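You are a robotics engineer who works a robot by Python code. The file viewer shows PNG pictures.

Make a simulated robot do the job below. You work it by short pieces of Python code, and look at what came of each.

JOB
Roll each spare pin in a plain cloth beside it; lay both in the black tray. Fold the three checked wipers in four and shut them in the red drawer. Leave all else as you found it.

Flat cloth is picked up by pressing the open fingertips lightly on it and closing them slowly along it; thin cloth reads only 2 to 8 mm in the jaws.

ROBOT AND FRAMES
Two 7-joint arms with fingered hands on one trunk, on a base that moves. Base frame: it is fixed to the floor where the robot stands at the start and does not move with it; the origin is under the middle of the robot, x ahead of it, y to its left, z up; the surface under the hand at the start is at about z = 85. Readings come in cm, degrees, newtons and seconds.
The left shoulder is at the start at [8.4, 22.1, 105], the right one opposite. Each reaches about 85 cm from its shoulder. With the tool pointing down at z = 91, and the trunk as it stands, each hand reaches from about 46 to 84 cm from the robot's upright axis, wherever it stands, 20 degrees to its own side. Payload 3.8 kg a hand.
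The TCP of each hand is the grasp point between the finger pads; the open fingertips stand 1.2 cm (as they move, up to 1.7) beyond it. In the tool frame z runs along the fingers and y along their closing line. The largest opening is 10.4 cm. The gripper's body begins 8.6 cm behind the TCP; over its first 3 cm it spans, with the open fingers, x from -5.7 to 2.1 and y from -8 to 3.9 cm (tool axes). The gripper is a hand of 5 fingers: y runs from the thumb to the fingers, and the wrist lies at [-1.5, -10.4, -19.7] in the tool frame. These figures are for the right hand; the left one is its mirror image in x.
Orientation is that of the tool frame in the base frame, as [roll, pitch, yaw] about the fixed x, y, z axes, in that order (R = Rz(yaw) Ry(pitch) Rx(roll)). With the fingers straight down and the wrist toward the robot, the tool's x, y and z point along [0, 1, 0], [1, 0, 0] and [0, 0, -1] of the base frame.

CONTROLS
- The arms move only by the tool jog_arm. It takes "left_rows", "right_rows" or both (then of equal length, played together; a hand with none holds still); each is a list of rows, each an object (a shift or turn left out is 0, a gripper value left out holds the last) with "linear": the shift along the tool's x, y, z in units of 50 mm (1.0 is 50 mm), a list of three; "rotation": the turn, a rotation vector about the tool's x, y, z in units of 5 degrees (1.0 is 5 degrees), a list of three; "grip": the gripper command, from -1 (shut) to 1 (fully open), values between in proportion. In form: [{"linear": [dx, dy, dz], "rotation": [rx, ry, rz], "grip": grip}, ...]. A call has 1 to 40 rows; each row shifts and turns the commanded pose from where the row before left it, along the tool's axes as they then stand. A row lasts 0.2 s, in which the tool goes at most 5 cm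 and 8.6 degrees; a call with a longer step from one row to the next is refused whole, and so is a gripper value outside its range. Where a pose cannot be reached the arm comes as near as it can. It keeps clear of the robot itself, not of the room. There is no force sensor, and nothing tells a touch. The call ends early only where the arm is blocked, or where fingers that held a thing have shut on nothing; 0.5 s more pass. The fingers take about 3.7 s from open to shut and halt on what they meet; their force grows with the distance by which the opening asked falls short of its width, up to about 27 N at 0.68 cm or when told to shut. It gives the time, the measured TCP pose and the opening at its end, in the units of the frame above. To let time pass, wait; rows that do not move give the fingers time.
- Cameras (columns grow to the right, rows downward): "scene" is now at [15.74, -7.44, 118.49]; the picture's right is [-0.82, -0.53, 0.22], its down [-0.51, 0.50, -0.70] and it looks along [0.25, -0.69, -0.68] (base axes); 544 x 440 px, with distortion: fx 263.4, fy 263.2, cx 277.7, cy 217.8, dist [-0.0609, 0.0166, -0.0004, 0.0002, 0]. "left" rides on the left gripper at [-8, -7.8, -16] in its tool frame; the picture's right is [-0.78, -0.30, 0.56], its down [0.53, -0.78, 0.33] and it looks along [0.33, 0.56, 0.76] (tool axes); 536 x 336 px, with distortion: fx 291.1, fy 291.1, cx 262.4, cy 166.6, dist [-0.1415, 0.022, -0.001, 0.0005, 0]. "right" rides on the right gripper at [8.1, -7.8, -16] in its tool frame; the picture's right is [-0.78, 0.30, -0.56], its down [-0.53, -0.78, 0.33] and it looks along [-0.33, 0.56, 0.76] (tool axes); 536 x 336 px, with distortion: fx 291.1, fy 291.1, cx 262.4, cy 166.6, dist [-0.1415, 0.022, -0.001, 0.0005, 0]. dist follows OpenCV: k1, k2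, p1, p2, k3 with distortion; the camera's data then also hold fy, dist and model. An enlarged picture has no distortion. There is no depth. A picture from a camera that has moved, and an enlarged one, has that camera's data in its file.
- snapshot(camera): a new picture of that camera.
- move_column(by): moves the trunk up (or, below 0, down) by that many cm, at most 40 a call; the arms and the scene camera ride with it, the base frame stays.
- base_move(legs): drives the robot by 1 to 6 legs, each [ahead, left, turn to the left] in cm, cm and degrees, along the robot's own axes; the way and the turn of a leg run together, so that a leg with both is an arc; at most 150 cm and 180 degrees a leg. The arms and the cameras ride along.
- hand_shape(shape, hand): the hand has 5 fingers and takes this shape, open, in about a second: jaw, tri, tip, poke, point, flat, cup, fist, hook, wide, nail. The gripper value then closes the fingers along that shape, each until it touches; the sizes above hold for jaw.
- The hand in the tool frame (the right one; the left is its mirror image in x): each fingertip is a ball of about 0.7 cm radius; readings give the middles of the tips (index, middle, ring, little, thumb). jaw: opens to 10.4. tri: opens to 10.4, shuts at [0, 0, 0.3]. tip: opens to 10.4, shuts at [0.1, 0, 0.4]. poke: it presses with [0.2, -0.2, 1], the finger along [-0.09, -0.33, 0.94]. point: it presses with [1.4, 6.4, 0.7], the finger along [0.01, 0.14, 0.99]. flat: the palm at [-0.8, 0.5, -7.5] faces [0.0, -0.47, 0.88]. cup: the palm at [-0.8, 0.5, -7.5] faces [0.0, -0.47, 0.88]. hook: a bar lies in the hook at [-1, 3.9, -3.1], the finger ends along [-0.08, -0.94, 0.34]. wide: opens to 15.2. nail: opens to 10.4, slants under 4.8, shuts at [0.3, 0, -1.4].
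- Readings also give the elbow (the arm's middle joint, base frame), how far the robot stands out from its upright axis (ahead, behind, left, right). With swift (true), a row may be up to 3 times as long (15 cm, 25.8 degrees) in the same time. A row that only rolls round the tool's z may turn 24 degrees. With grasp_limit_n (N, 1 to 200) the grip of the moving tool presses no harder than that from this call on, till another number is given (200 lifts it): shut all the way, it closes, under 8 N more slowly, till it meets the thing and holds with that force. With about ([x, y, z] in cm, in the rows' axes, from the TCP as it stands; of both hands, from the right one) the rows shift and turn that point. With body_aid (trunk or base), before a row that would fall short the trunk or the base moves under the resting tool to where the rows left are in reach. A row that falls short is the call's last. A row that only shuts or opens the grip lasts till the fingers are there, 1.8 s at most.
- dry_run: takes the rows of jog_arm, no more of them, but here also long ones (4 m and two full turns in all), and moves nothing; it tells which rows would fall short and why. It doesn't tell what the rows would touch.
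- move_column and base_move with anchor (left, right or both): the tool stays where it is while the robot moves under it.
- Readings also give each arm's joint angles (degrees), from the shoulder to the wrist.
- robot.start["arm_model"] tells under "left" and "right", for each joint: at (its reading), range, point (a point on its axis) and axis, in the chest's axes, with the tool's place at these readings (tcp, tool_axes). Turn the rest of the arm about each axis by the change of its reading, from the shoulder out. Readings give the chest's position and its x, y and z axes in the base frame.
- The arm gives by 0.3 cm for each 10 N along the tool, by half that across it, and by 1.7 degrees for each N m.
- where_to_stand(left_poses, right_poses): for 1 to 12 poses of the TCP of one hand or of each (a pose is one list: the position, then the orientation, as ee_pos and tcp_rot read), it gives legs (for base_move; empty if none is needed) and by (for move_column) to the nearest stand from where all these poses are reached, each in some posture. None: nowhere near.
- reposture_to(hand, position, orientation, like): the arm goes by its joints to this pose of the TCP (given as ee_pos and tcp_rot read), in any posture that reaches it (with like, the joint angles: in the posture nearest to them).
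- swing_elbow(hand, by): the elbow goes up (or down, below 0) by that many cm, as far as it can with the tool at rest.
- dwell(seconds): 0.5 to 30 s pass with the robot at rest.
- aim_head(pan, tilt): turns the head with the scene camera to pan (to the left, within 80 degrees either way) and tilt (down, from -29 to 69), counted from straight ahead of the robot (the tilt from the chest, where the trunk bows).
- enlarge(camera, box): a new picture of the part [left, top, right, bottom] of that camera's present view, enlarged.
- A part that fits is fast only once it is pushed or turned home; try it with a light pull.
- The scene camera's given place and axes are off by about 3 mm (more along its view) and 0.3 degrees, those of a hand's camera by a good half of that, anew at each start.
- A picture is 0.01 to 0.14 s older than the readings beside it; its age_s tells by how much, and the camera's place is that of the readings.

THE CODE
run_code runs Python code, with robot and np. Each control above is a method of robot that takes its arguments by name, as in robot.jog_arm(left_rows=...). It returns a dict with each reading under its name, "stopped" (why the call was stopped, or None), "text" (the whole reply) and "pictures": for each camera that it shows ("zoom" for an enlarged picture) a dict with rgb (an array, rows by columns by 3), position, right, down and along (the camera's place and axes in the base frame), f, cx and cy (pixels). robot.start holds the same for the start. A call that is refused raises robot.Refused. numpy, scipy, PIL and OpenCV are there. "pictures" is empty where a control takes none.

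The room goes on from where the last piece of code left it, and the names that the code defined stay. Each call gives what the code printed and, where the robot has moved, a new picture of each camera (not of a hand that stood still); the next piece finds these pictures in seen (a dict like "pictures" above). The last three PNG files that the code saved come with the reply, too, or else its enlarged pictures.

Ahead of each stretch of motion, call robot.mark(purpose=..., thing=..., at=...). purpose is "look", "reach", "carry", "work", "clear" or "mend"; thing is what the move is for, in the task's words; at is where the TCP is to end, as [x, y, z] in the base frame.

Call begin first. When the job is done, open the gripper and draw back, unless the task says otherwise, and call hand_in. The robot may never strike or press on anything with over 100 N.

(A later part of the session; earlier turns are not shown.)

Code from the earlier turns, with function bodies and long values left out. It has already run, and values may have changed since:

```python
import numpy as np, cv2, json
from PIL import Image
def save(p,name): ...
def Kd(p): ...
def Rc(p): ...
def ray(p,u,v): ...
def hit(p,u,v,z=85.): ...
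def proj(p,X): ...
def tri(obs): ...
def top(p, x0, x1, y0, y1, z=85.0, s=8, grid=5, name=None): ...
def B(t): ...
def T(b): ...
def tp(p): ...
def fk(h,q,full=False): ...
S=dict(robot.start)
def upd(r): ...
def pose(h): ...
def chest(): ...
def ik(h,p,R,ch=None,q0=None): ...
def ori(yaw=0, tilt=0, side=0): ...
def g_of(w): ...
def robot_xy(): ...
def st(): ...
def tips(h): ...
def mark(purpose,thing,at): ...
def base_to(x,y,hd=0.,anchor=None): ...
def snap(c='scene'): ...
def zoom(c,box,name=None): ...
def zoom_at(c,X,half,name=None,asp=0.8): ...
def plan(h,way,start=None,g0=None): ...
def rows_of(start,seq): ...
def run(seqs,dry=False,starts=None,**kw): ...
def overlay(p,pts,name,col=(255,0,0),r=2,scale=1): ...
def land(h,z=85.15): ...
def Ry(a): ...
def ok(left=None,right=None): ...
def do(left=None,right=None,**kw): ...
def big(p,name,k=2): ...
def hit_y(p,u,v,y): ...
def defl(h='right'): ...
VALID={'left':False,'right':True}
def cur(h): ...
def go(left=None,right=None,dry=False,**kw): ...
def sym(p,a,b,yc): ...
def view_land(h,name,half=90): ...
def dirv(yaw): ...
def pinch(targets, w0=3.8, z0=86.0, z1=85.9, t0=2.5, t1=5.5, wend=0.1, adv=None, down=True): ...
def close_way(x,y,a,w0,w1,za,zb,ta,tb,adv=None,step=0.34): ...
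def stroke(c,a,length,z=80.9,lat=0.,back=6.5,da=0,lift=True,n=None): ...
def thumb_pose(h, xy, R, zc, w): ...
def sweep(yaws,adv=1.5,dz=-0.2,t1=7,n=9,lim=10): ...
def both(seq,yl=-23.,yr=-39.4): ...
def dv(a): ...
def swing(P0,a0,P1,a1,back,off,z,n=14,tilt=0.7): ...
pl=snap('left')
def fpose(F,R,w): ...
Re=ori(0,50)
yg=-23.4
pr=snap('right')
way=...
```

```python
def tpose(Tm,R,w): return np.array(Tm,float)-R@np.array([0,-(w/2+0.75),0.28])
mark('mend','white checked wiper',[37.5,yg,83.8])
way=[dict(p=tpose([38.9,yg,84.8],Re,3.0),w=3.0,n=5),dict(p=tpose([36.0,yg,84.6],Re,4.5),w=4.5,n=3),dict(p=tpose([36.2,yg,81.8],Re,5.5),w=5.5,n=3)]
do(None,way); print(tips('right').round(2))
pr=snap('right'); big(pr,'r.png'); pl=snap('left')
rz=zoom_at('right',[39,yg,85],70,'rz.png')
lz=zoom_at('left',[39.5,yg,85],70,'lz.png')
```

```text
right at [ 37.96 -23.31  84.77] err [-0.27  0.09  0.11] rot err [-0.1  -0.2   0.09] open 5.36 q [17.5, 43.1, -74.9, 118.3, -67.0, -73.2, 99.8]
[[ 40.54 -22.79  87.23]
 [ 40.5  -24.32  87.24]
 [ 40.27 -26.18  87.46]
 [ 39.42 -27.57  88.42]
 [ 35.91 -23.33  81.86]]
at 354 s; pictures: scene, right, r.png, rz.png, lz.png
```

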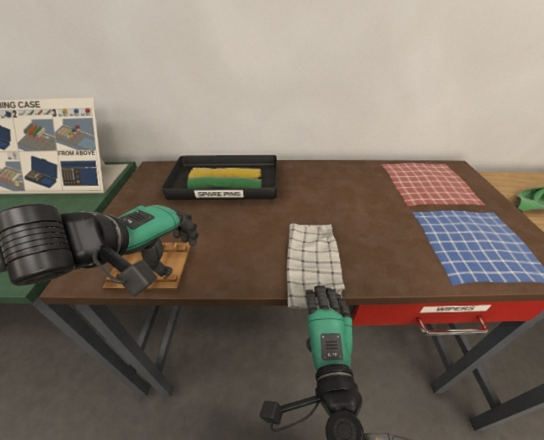

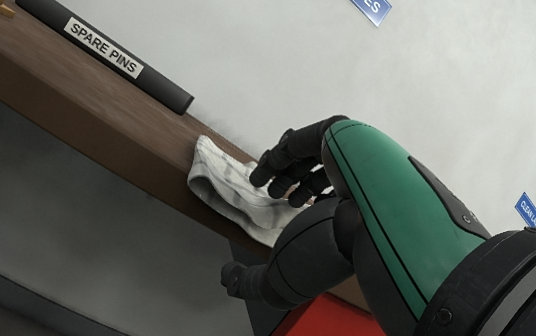

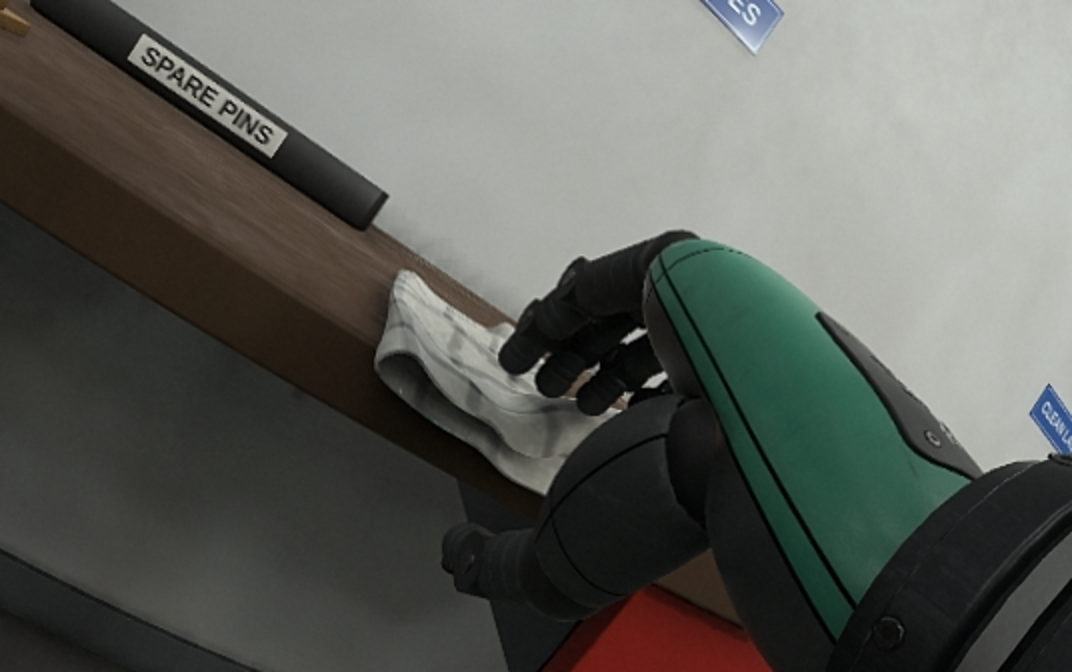

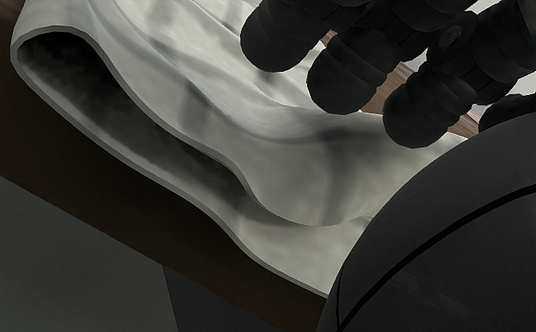

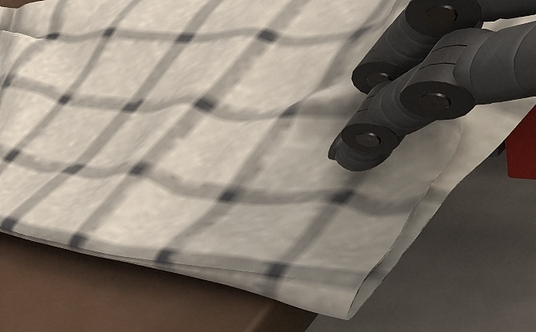

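```python
def curve3(pa,ca,pb,cb):
    # for points of polyline ca in picture pa, find the match on polyline cb in pb
    cb=np.array(cb,float); dense=np.concatenate([np.linspace(cb[i],cb[i+1],40) for i in range(len(cb)-1)])
    out=[]
    for u,v in ca:
        best=None
        for uu,vv in dense:
            X,res=tri([(pa,u,v),(pb,uu,vv)]); e=sum(np.abs(r).sum() for r in res)
            if best is None or e<best[0]: best=(e,X)
        out.append(np.r_[best[1],best[0]].round(2))
    return np.array(out)
print('bottom hem\n',curve3(rz,[(60,108),(130,165),(200,210),(250,257),(325,297)],lz,[(352,318),(385,280),(420,235),(452,200),(480,165),(506,140),(535,105)]))
print('top hem\n',curve3(rz,[(130,100),(190,143),(245,180),(280,218),(330,225)],lz,[(352,305),(380,258),(410,215),(428,183),(452,163),(461,135),(455,120)]))
print('bench top edge\n',curve3(pr,[(150/2,198/2),(250/2,265/2),(360/2,337/2)],pl,[(486,112),(400,222),(318,330)]))
print('bench bottom edge on x=39.9', [ (lambda o,d: (o+d*(39.9-o[0])/d[0]).round(2))(np.array(pr['position']),np.array(ray(pr,u/2,v/2)) if np.ndim(ray(pr,u/2,v/2))==1 else ray(pr,u/2,v/2)[1]) for u,v in((0,206),(230,347),(455,480))])
```

```text
bottom hem
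 [[ 38.28 -19.33  84.11   0.8 ]
 [ 38.37 -20.96  83.84   0.8 ]
 [ 38.36 -22.53  83.78   0.3 ]
 [ 38.42 -23.93  83.47   0.6 ]
 [ 38.26 -25.61  83.57   0.3 ]]
top hem
 [[ 38.47 -20.3   84.81   0.2 ]
 [ 38.59 -21.71  84.67   0.4 ]
 [ 38.79 -23.09  84.57   0.5 ]
 [ 38.81 -24.14  84.29   0.3 ]
 [ 38.89 -25.12  84.65   0.3 ]]
bench top edge
 [[ 40.32  -9.64  84.62   2.  ]
 [ 40.1  -13.33  84.63   1.8 ]
 [ 39.75 -17.46  84.65   1.5 ]]
bench bottom edge on x=39.9 [array([39.9 , -5.9 , 81.86]), array([ 39.9 , -14.14,  82.  ]), array([ 39.9 , -23.19,  81.9 ])]
at 354 s; pictures: none, as the robot has not moved
```

```python
mark('reach','white checked wiper',[40.3,yg,86.7])
way=[dict(p=tpose([39.35,yg,81.8],Re,5.5),w=5.5,n=3),dict(n=1),dict(p=tpose([39.35,yg,84.7],Re,3.4),w=3.4,n=5),dict(p=tpose([40.1,yg,85.7],Re,2.4),w=2.4,n=3)]
do(None,way); print(tips('right').round(2))
rz=zoom_at('right',[39.5,yg,86],80,'rz.png')
lz=zoom_at('left',[39.5,yg,85],70,'lz.png')
```

```text
right at [ 40.84 -23.34  87.52] err [-0.3   0.06  0.15] rot err [-0.1  -0.1  -0.01] open 2.48 q [21.3, 43.3, -72.3, 120.4, -60.9, -71.5, 95.8]
[[ 42.38 -22.78  88.76]
 [ 42.46 -24.47  88.8 ]
 [ 41.99 -26.1   88.83]
 [ 41.17 -27.68  89.83]
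 [ 39.86 -23.34  85.96]]
at 357 s; pictures: scene, right, rz.png, lz.png
```

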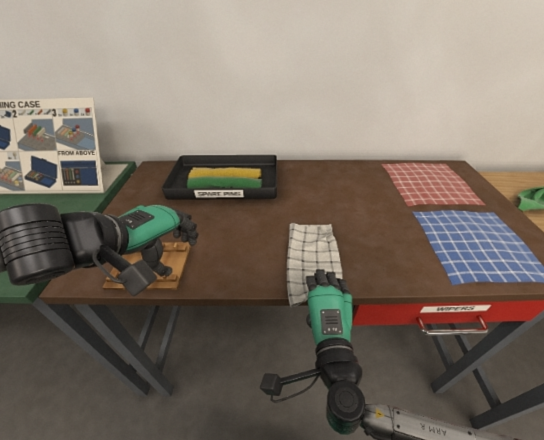

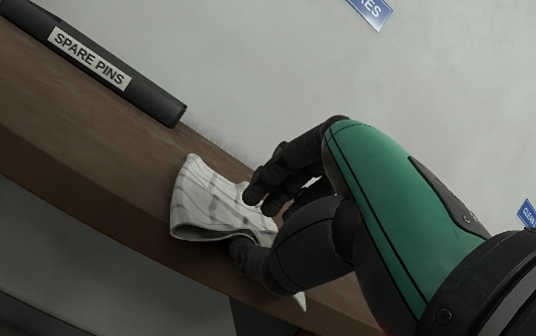

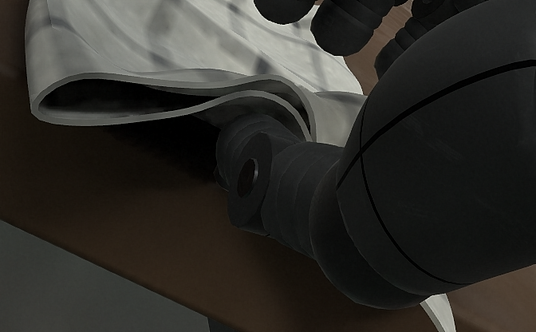

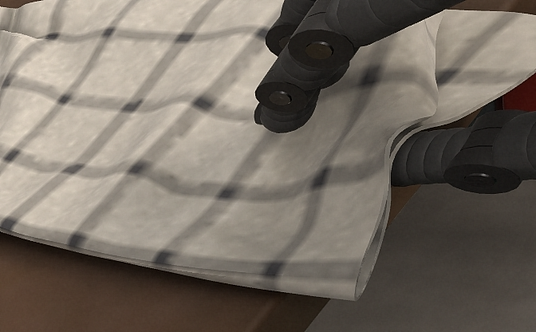

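```python
print(tri([(rz,262,88),(lz,400,138)]))
way=[dict(p=tpose([40.8,yg,85.8],Re,1.6),w=1.6,n=3),dict(p=tpose([40.8,yg,85.9],Re,0),w=0,n=5),dict(n=2)]
do(None,way,grasp_limit_n=10); print(S['right_fingertips']); print(tips('right').round(2))
rz=zoom_at('right',[40.5,yg,86],80,'rz.png')
lz=zoom_at('left',[40.5,yg,85],70,'lz.png')
```

```text
(array([ 38.88, -22.29,  87.48]), [array([15. ,  0.2]), array([-6.3,  9.5])])
right at [ 40.78 -23.32  86.79] err [-0.28  0.08  0.14] rot err [-0.1  -0.1  -0.01] open 0.86 q [20.9, 42.9, -72.5, 119.1, -61.8, -71.2, 96.8]
[[0.65, 0.82, 0.33], [-1.06, 0.78, 0.2], [-2.82, 0.56, -0.03], [-4.3, 0.76, -1.28], [0.07, -0.51, 0.04]]
[[ 41.56 -22.67  87.21]
 [ 41.44 -24.38  87.26]
 [ 41.12 -26.14  87.24]
 [ 40.29 -27.62  88.2 ]
 [ 40.49 -23.25  86.37]]
at 360 s; pictures: scene, right, rz.png, lz.png
```

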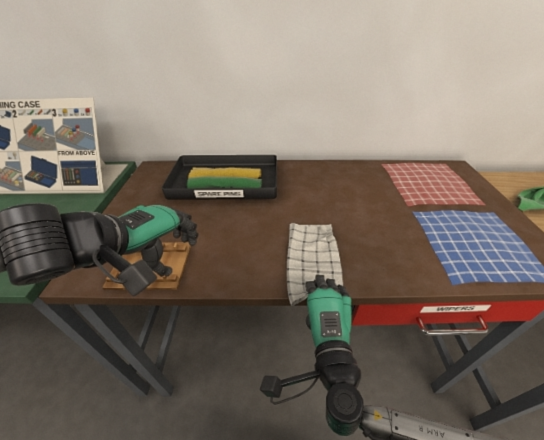

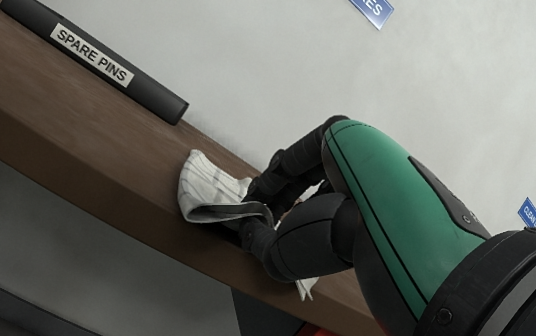

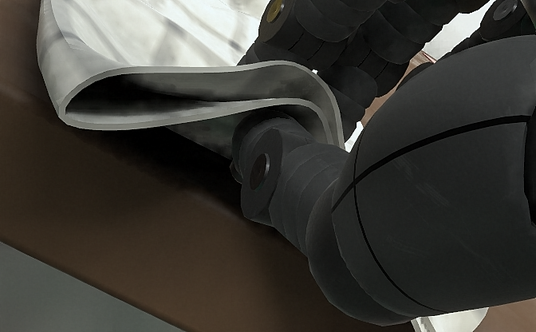

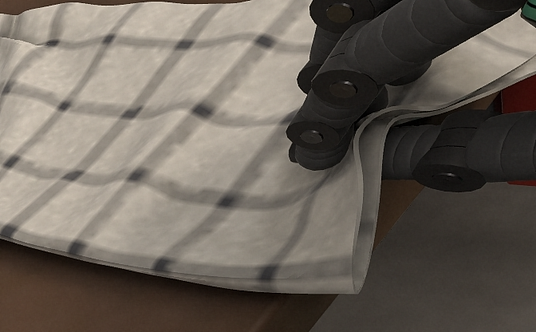

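```python
mark('work','white checked wiper',[60.5,-25,89])
seq=[(43,90.5,42,-23.5,3),(47,93.5,30,-23.8,3),(52,94.5,17,-24.2,3),(57,92.5,5,-24.6,3),(60.3,89.3,-4,-25.0,3)]
do(None,[dict(p=[x,y,z],R=ori(0,t),n=n) for x,z,t,y,n in seq]); st()
ps=snap('scene'); zoom_at('scene',[56,-25,86],50,'sz.png')
pl=snap('left'); zoom_at('left',[56,-25,86],90,'lz.png')
pr=snap('right'); big(pr,'r.png')
```

```text
right at [ 59.96 -24.84  89.51] err [-0.34  0.16  0.21] rot err [0.3  0.   0.39] open 0.5 q [58.8, 20.0, -51.1, 74.9, 30.2, -75.0, 39.0]
t 363.4 stop None base [ -3.28 -15.11  -0.21] chest [ -3.68 -14.97 120.78]
left [ 39.84   1.73 100.08] y [ 0.87 -0.42  0.24] z [ 0.25 -0.03 -0.97] open 4.97 q [69.4, 80.1, -72.1, 141.4, 42.9, -52.6, 48.1]
right [ 59.96 -24.84  89.51] y [ 1.    0.01 -0.07] z [-0.07  0.   -1.  ] open 0.5 q [58.8, 20.0, -51.1, 74.9, 30.2, -75.0, 39.0]
at 363 s; pictures: scene, right, sz.png, lz.png, r.png
```

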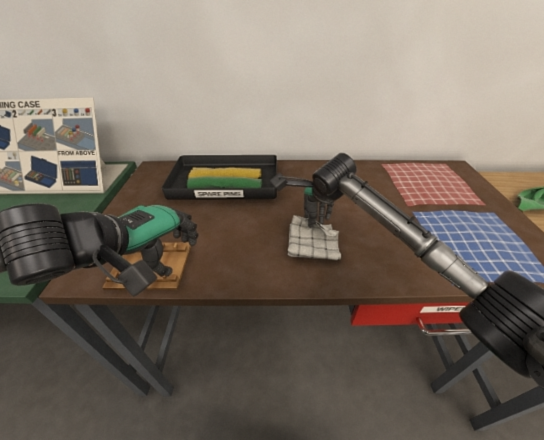

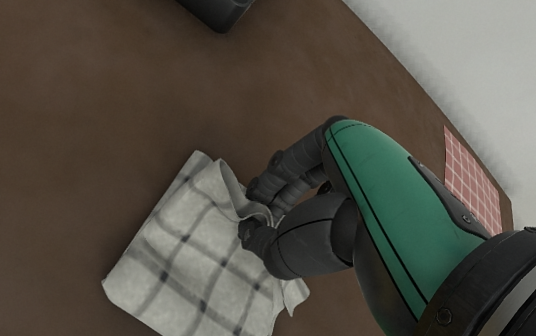

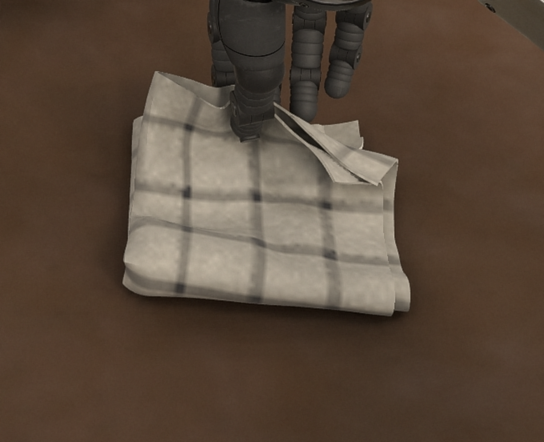

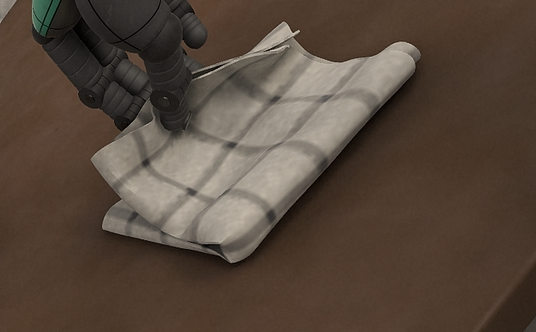

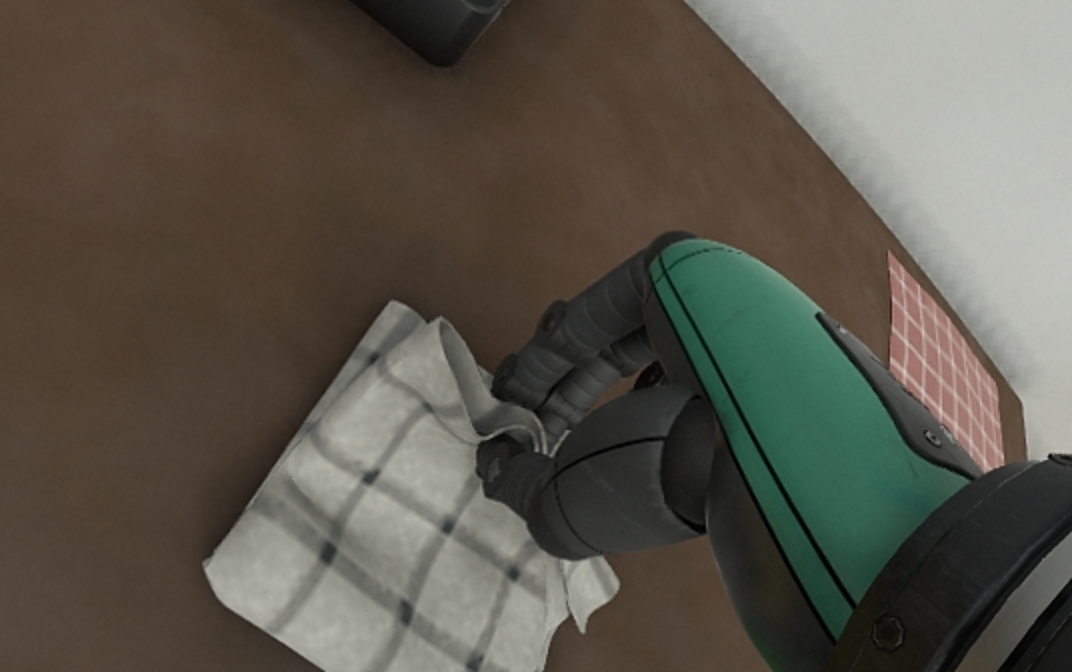

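```python
sz=zoom_at('scene',[56,-25,86],50); lz=zoom_at('left',[56,-25,86],90)
print('top spine corner',tri([(sz,156,71),(lz,91,160),(pr,441/2,318/2)]))
print('bot spine corner',tri([(sz,134,119),(lz,103,226),(pr,392/2,300/2)]))
print('fold spine corner',tri([(sz,124,284),(lz,232,262),(pr,205/2,567/2)]))
print('fold open corner',tri([(sz,408,305),(lz,418,52)]))
print('top open corner a',tri([(sz,397,159),(lz,284,22)]))
print('top open corner b',tri([(sz,378,184),(lz,298,33)]))
print('bot open corner',hit(sz,358,121,85.3))
print(ok(None,[dict(p=[62,-25,88],R=ori(15,-22),n=4)]))
```

```text
top spine corner (array([ 61.35, -20.11,  90.83]), [array([10.6, -0.2]), array([-5.8,  1.4]), array([-6.4,  0.7])])
bot spine corner (array([ 63.7 , -19.32,  85.56]), [array([10. ,  0.4]), array([-5.9,  1.8]), array([-4.3,  0.8])])
fold spine corner (array([ 52.48, -18.35,  85.51]), [array([10.3,  0.9]), array([-5.6,  2.8]), array([-4.7,  0.2])])
fold open corner (array([ 49.61, -30.12,  87.08]), [array([0.3, 4.6]), array([-4. , -1.6])])
top open corner a (array([ 56.2, -30.5,  89.5]), [array([1. , 5.2]), array([-4.4, -1.4])])
top open corner b (array([ 54.37, -29.27,  89.75]), [array([0.8, 4.6]), array([-4. , -1.3])])
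bot open corner [ 63.79 -30.44  85.3 ]
True
at 363 s; pictures: scene, 674_zoom.png, 676_zoom.png
```

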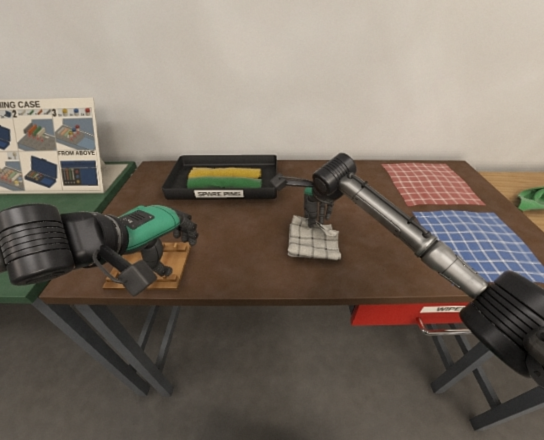

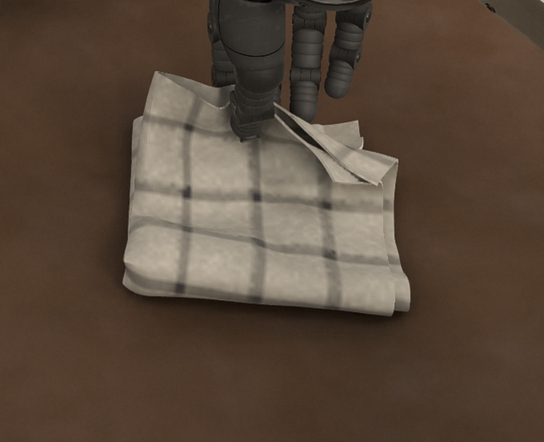

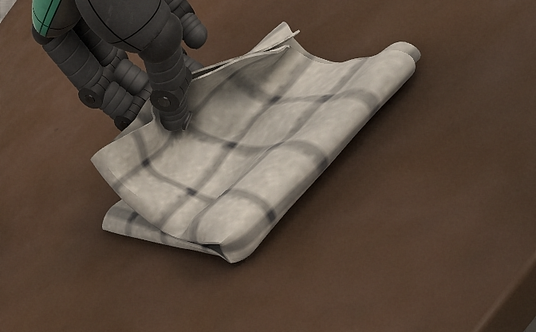

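```python
mark('work','white checked wiper',[61.3,-24.8,88])
do(None,[dict(p=[61.4,-24.8,88.2],R=ori(16,-28),n=5)]); print(tips('right').round(1))
sz=zoom_at('scene',[56,-25,86],50,'sz.png'); lz=zoom_at('left',[56,-25,86],90,'lz.png')
pr=snap('right'); big(pr,'r.png')
```

```text
right at [ 60.99 -24.67  88.5 ] err [-0.41  0.13  0.3 ] rot err [ 0.29 -1.79 -0.91] open 0.5 q [81.9, -6.3, -47.4, 10.4, 44.8, -73.7, -1.4]
[[ 61.4 -23.9  87.7]
 [ 61.8 -25.6  88. ]
 [ 62.1 -27.2  88.3]
 [ 63.1 -28.6  89.3]
 [ 60.6 -24.7  88.7]]
at 365 s; pictures: scene, right, sz.png, lz.png, r.png
```

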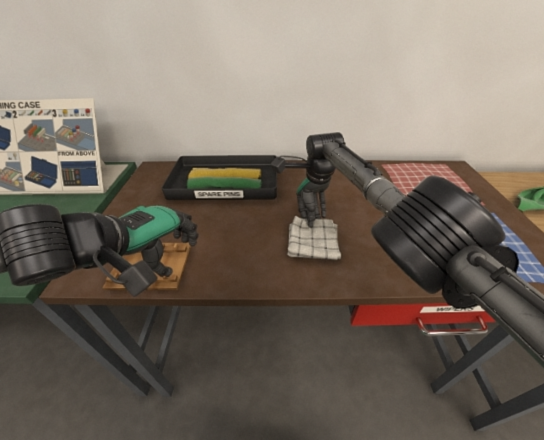

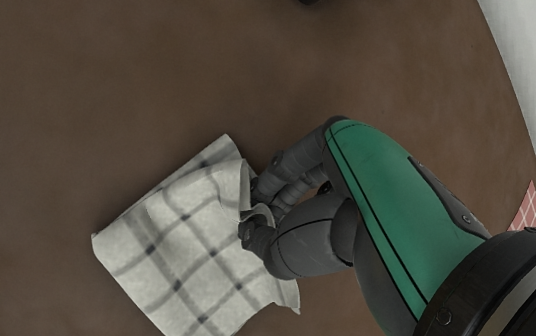

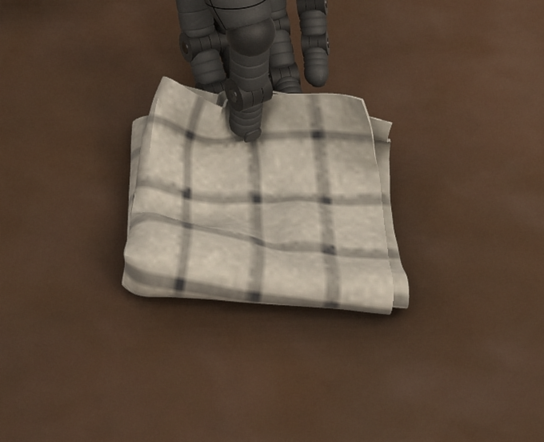

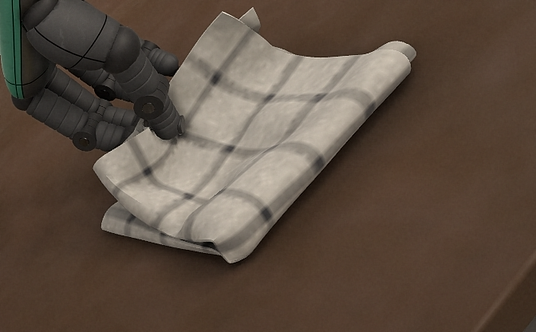

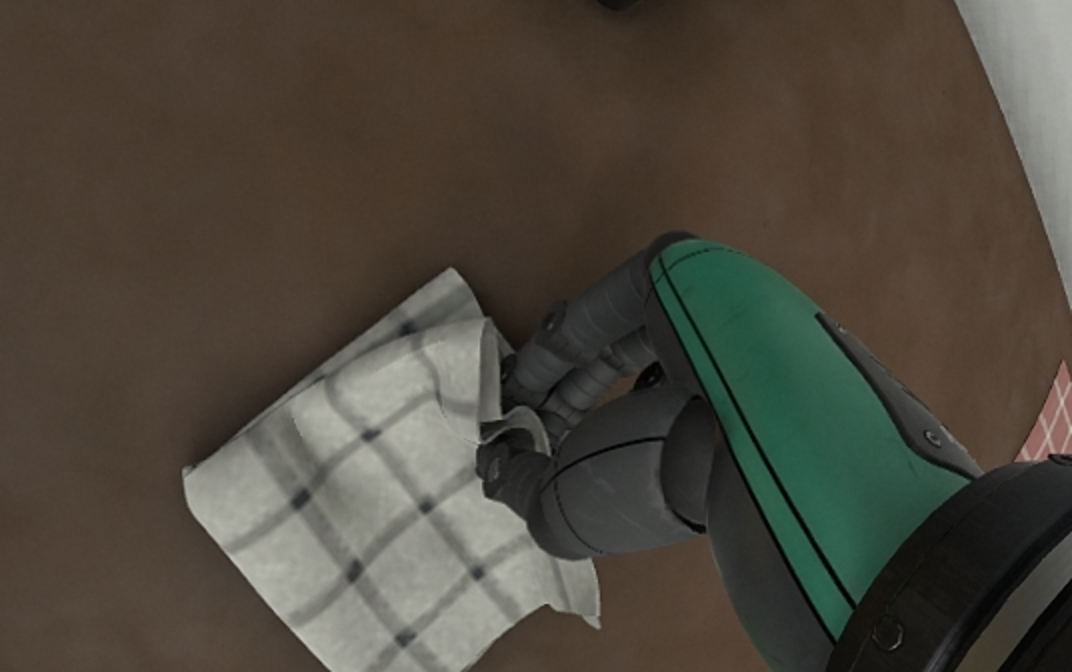

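```python
mark('clear','white checked wiper',[65,-24.5,88])
def tp3(T3,R,w): return tpose(T3,R,w)
Ra=ori(14,-16); Rb=ori(10,-6)
way=[dict(p=tp3([61.2,-24.8,88.0],Ra,2.4),R=Ra,w=2.4,n=5),dict(p=tp3([62.6,-25.2,87.5],Rb,4.0),R=Rb,w=4,n=4)]
do(None,way); print(tips('right').round(1))
sz=zoom_at('scene',[56,-25,86],50,'sz.png'); lz=zoom_at('left',[56,-25,86],90,'lz.png')
pr=snap('right'); big(pr,'r.png')
```

```text
right at [ 64.84 -24.66  87.92] err [-0.48  0.06  0.43] rot err [ 0.25 -1.48 -1.01] open 3.89 q [65.9, 12.7, -52.4, 52.8, 37.8, -63.7, 22.0]
[[ 67.5 -23.7  87.4]
 [ 67.6 -25.4  87.3]
 [ 67.9 -27.   87.7]
 [ 68.5 -28.4  88.9]
 [ 62.1 -25.2  87.9]]
at 367 s; pictures: scene, right, sz.png, lz.png, r.png
```

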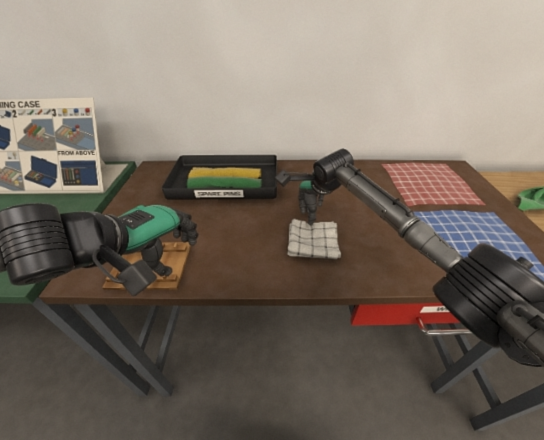

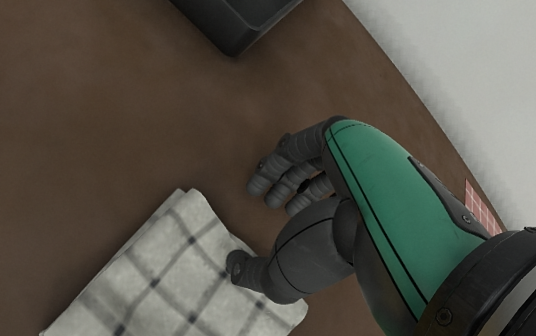

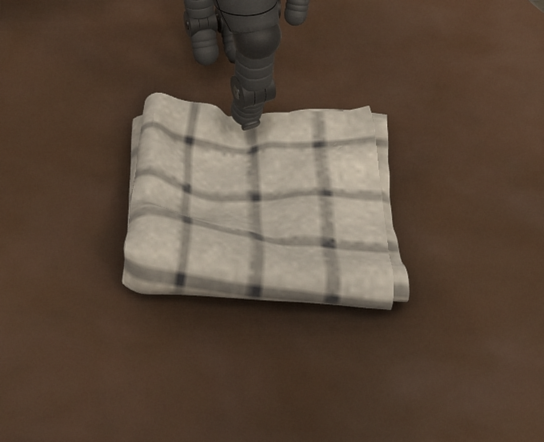

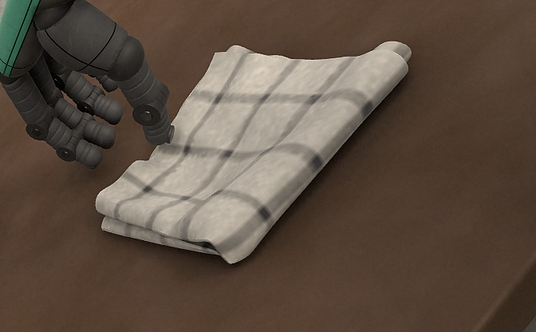

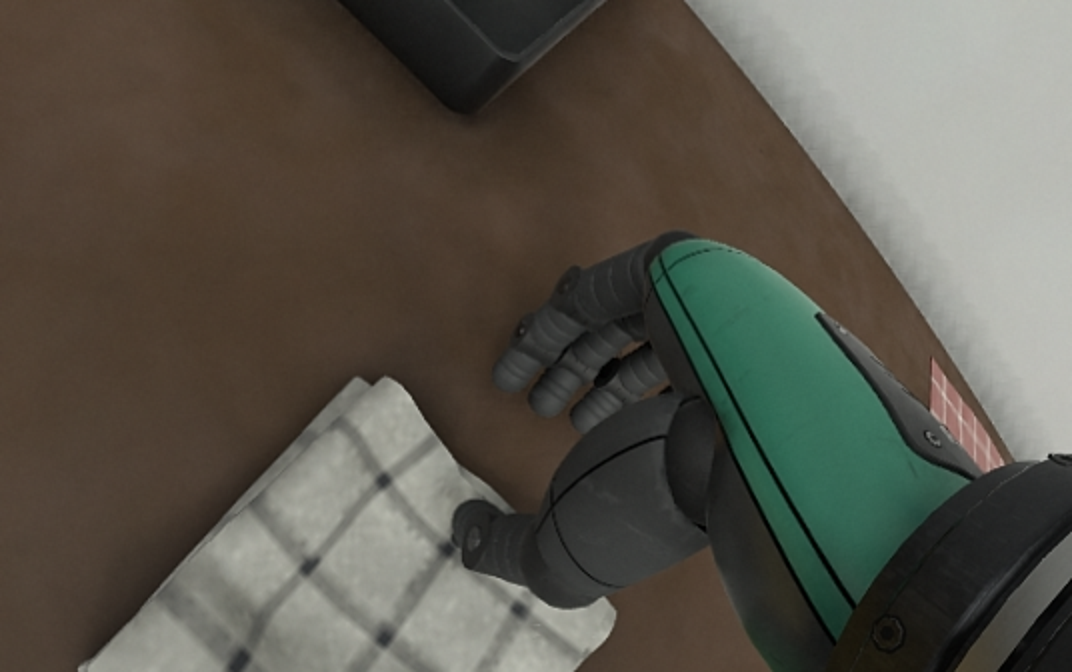

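```python
mark('carry','white checked wiper',[39,-24,86.6])
Rd=ori(5,-2); w=7
way=[dict(p=[64,-24.6,90.5],n=2),dict(p=fpose([58.5,-24,90],Rd,w),R=Rd,w=w,n=4),dict(p=fpose([57.7,-24,87.2],Rd,w),n=2),dict(p=fpose([57.7,-24,86.0],Rd,w),n=2)]
do(None,way); print(tips('right').round(2))
lz=zoom_at('left',[56,-25,86],90,'lz.png')
```

```text
right at [ 53.17 -24.2   86.54] err [-0.36  0.17  0.04] rot err [ 0.03 -1.6  -0.71] open 6.77 q [48.8, 29.5, -54.1, 95.0, 25.5, -74.0, 46.0]
[[ 57.21 -23.26  86.11]
 [ 57.45 -24.9   86.14]
 [ 57.61 -26.73  86.44]
 [ 57.46 -28.    87.73]
 [ 48.89 -24.46  86.29]]
at 370 s; pictures: scene, right, lz.png
```

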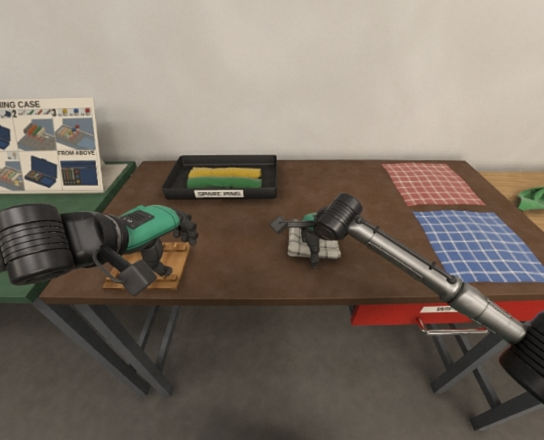

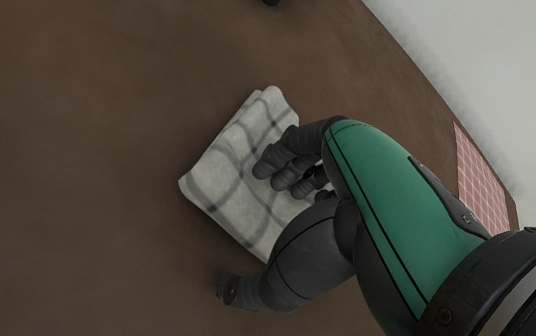

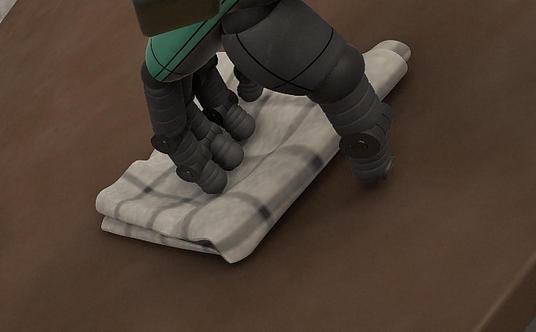

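```python
VALID['right']=False
Rd=ori(5,-3)
way=[dict(p=fpose([57.3,-24,85.75],Rd,w),R=Rd,n=2),dict(p=fpose([43.0,-23,85.7],ori(9,-3),w),R=ori(9,-3),n=9)]
do(None,way); print(tips('right').round(2))
p=cur('right')[0]
mark('clear','white checked wiper',[p[0],p[1],95])
do(None,[dict(p=[p[0],p[1],89],n=2),dict(p=[p[0]+3,p[1]-8,96],R=ori(5,5),n=4)])
ps=snap('scene'); zoom_at('scene',[44,-25,86],50,'sz.png'); lz=zoom_at('left',[44,-25,86],90,'lz.png')
```

```text
right at [ 39.03 -23.57  86.43] err [0.16 0.09 0.16] rot err [ 0.22 -0.78 -0.41] open 6.77 q [36.4, 42.0, -55.7, 124.4, 22.0, -82.0, 54.9]
[[ 42.97 -22.33  85.87]
 [ 43.34 -23.9   85.88]
 [ 43.65 -25.76  86.18]
 [ 43.63 -27.04  87.48]
 [ 34.77 -24.15  86.31]]
right at [ 41.85 -31.59  95.94] err [-0.02  0.06 -0.06] rot err [ 0.03 -0.3  -0.11] open 6.84 q [38.4, 56.8, -42.3, 133.0, 32.9, -80.3, 53.7]
at 374 s; pictures: scene, right, sz.png, lz.png
```

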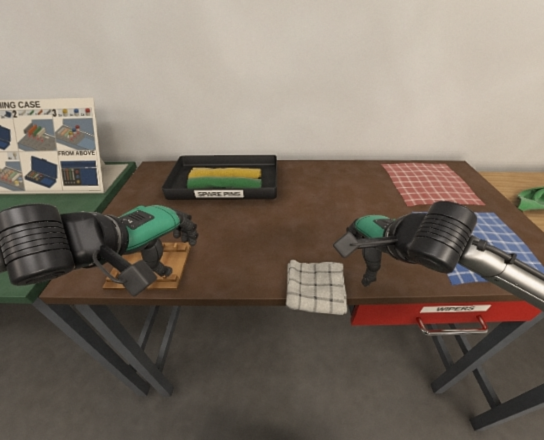

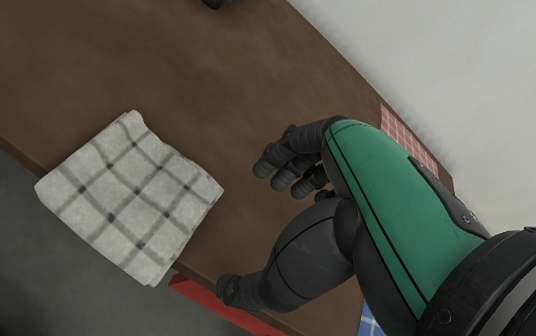

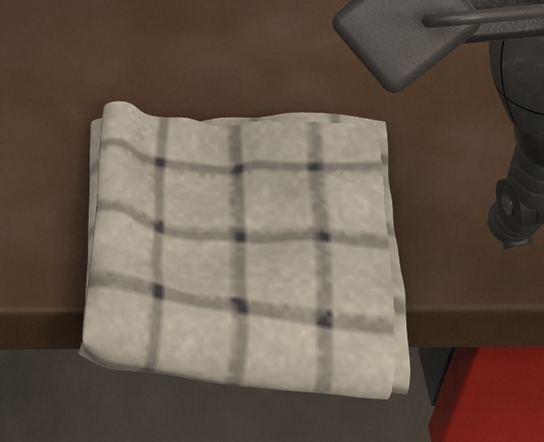

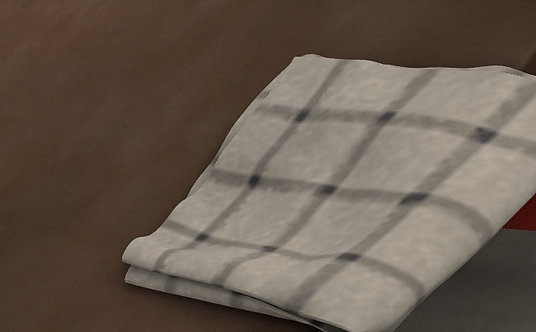

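```python
Image.fromarray(robot.start['pictures']['scene']['rgb']).resize((1088,880)).save('s0.png')
ps=snap('scene'); big(ps,'s.png')
print({k:S[k] for k in S if 'stand' in k or 'out' in k})
```

```text
{'stands out': [52.0, 37.0, 57.0, 53.0], "left joints allow a turn about the tool's z of": [220.0, -110.0], "right joints allow a turn about the tool's z of": [40.0, -230.0], 'left hand out of reach, approached as far as the arm can': 'row 11 (row 11: the arm is stretched; short by 0.6 cm and 1.0 degrees)', 'right hand out of reach, approached as far as the arm can': 'row 11 (row 11: the arm is stretched; short by 0.6 cm and 1.0 degrees)'}
at 374 s; pictures: s0.png, s.png
```

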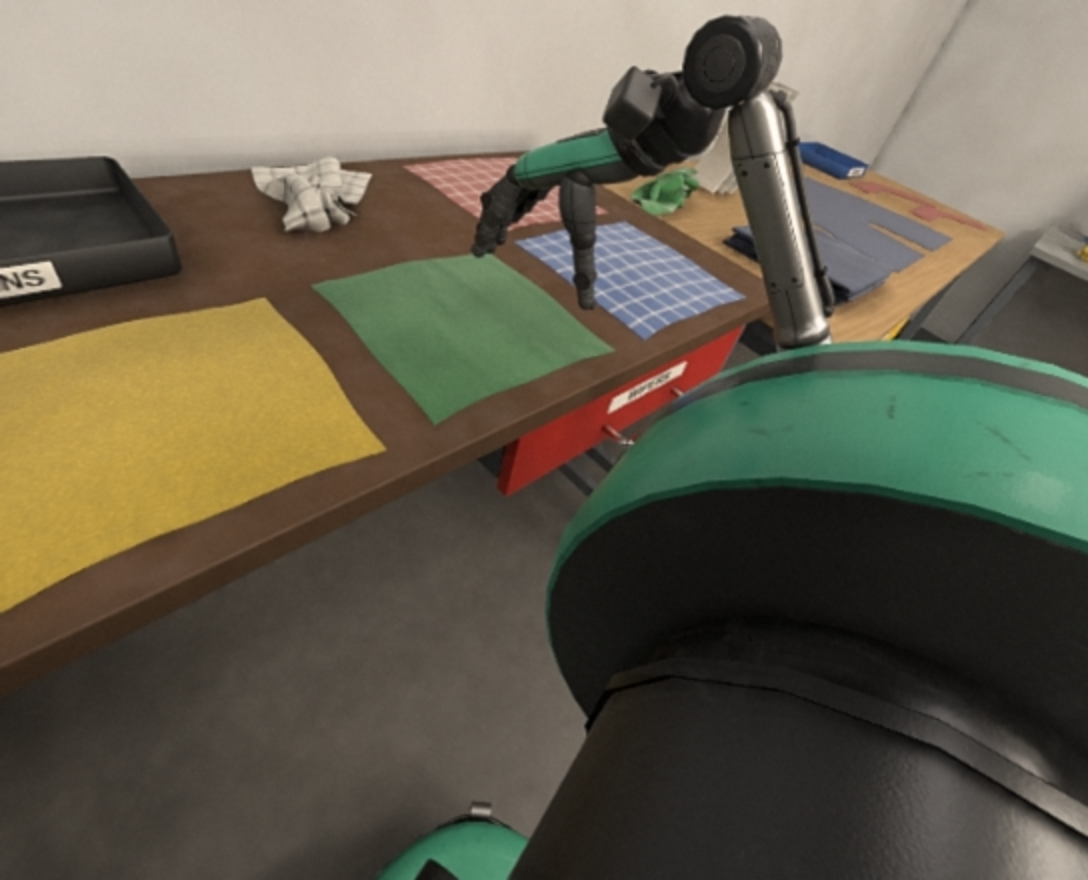

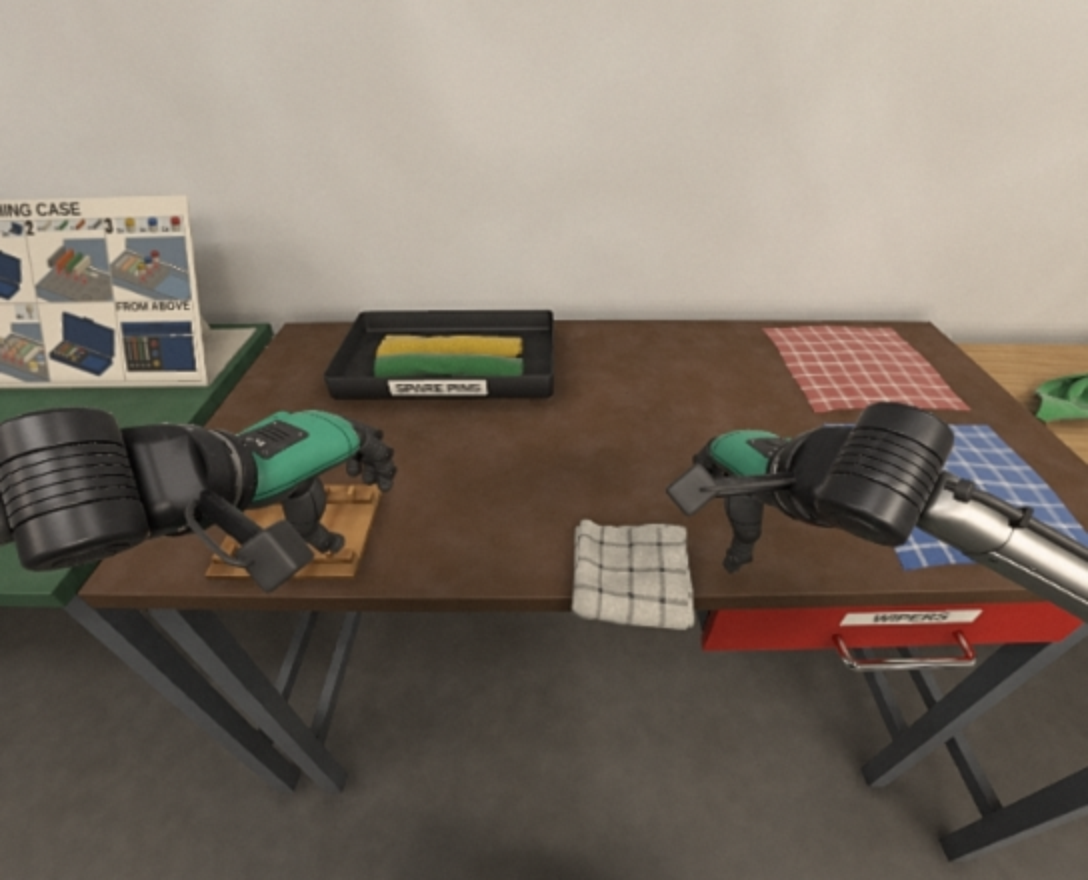

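```python
print('leg foot',hit(ps,945/2,858/2,0).round(0))
mark('reach','blue checked wiper',[44,-85,96])
r=base_to(-1,-68.3); VALID['left']=VALID['right']=False; st()
ps=snap('scene'); top(ps,34,104,-96,-40,s=14,name='t.png')
pr=snap('right'); big(pr,'r.png'); pl=snap('left'); big(pl,'l.png')
```

```text
leg foot [ 30. -96.   0.]
t 377.7 stop None base [ -0.64 -67.56   0.39] chest [ -1.19 -67.58 120.81]
left [ 42.08 -50.24 100.06] y [ 0.88 -0.41  0.24] z [ 0.25 -0.03 -0.97] open 4.97 q [69.4, 80.1, -72.1, 141.4, 42.9, -52.5, 48.1]
right [ 44.58 -83.54  95.98] y [0.99 0.1  0.09] z [ 0.09  0.01 -1.  ] open 6.84 q [38.2, 57.0, -42.1, 133.0, 33.2, -80.1, 53.8]
at 378 s; pictures: scene, right, left, t.png, r.png, l.png
```

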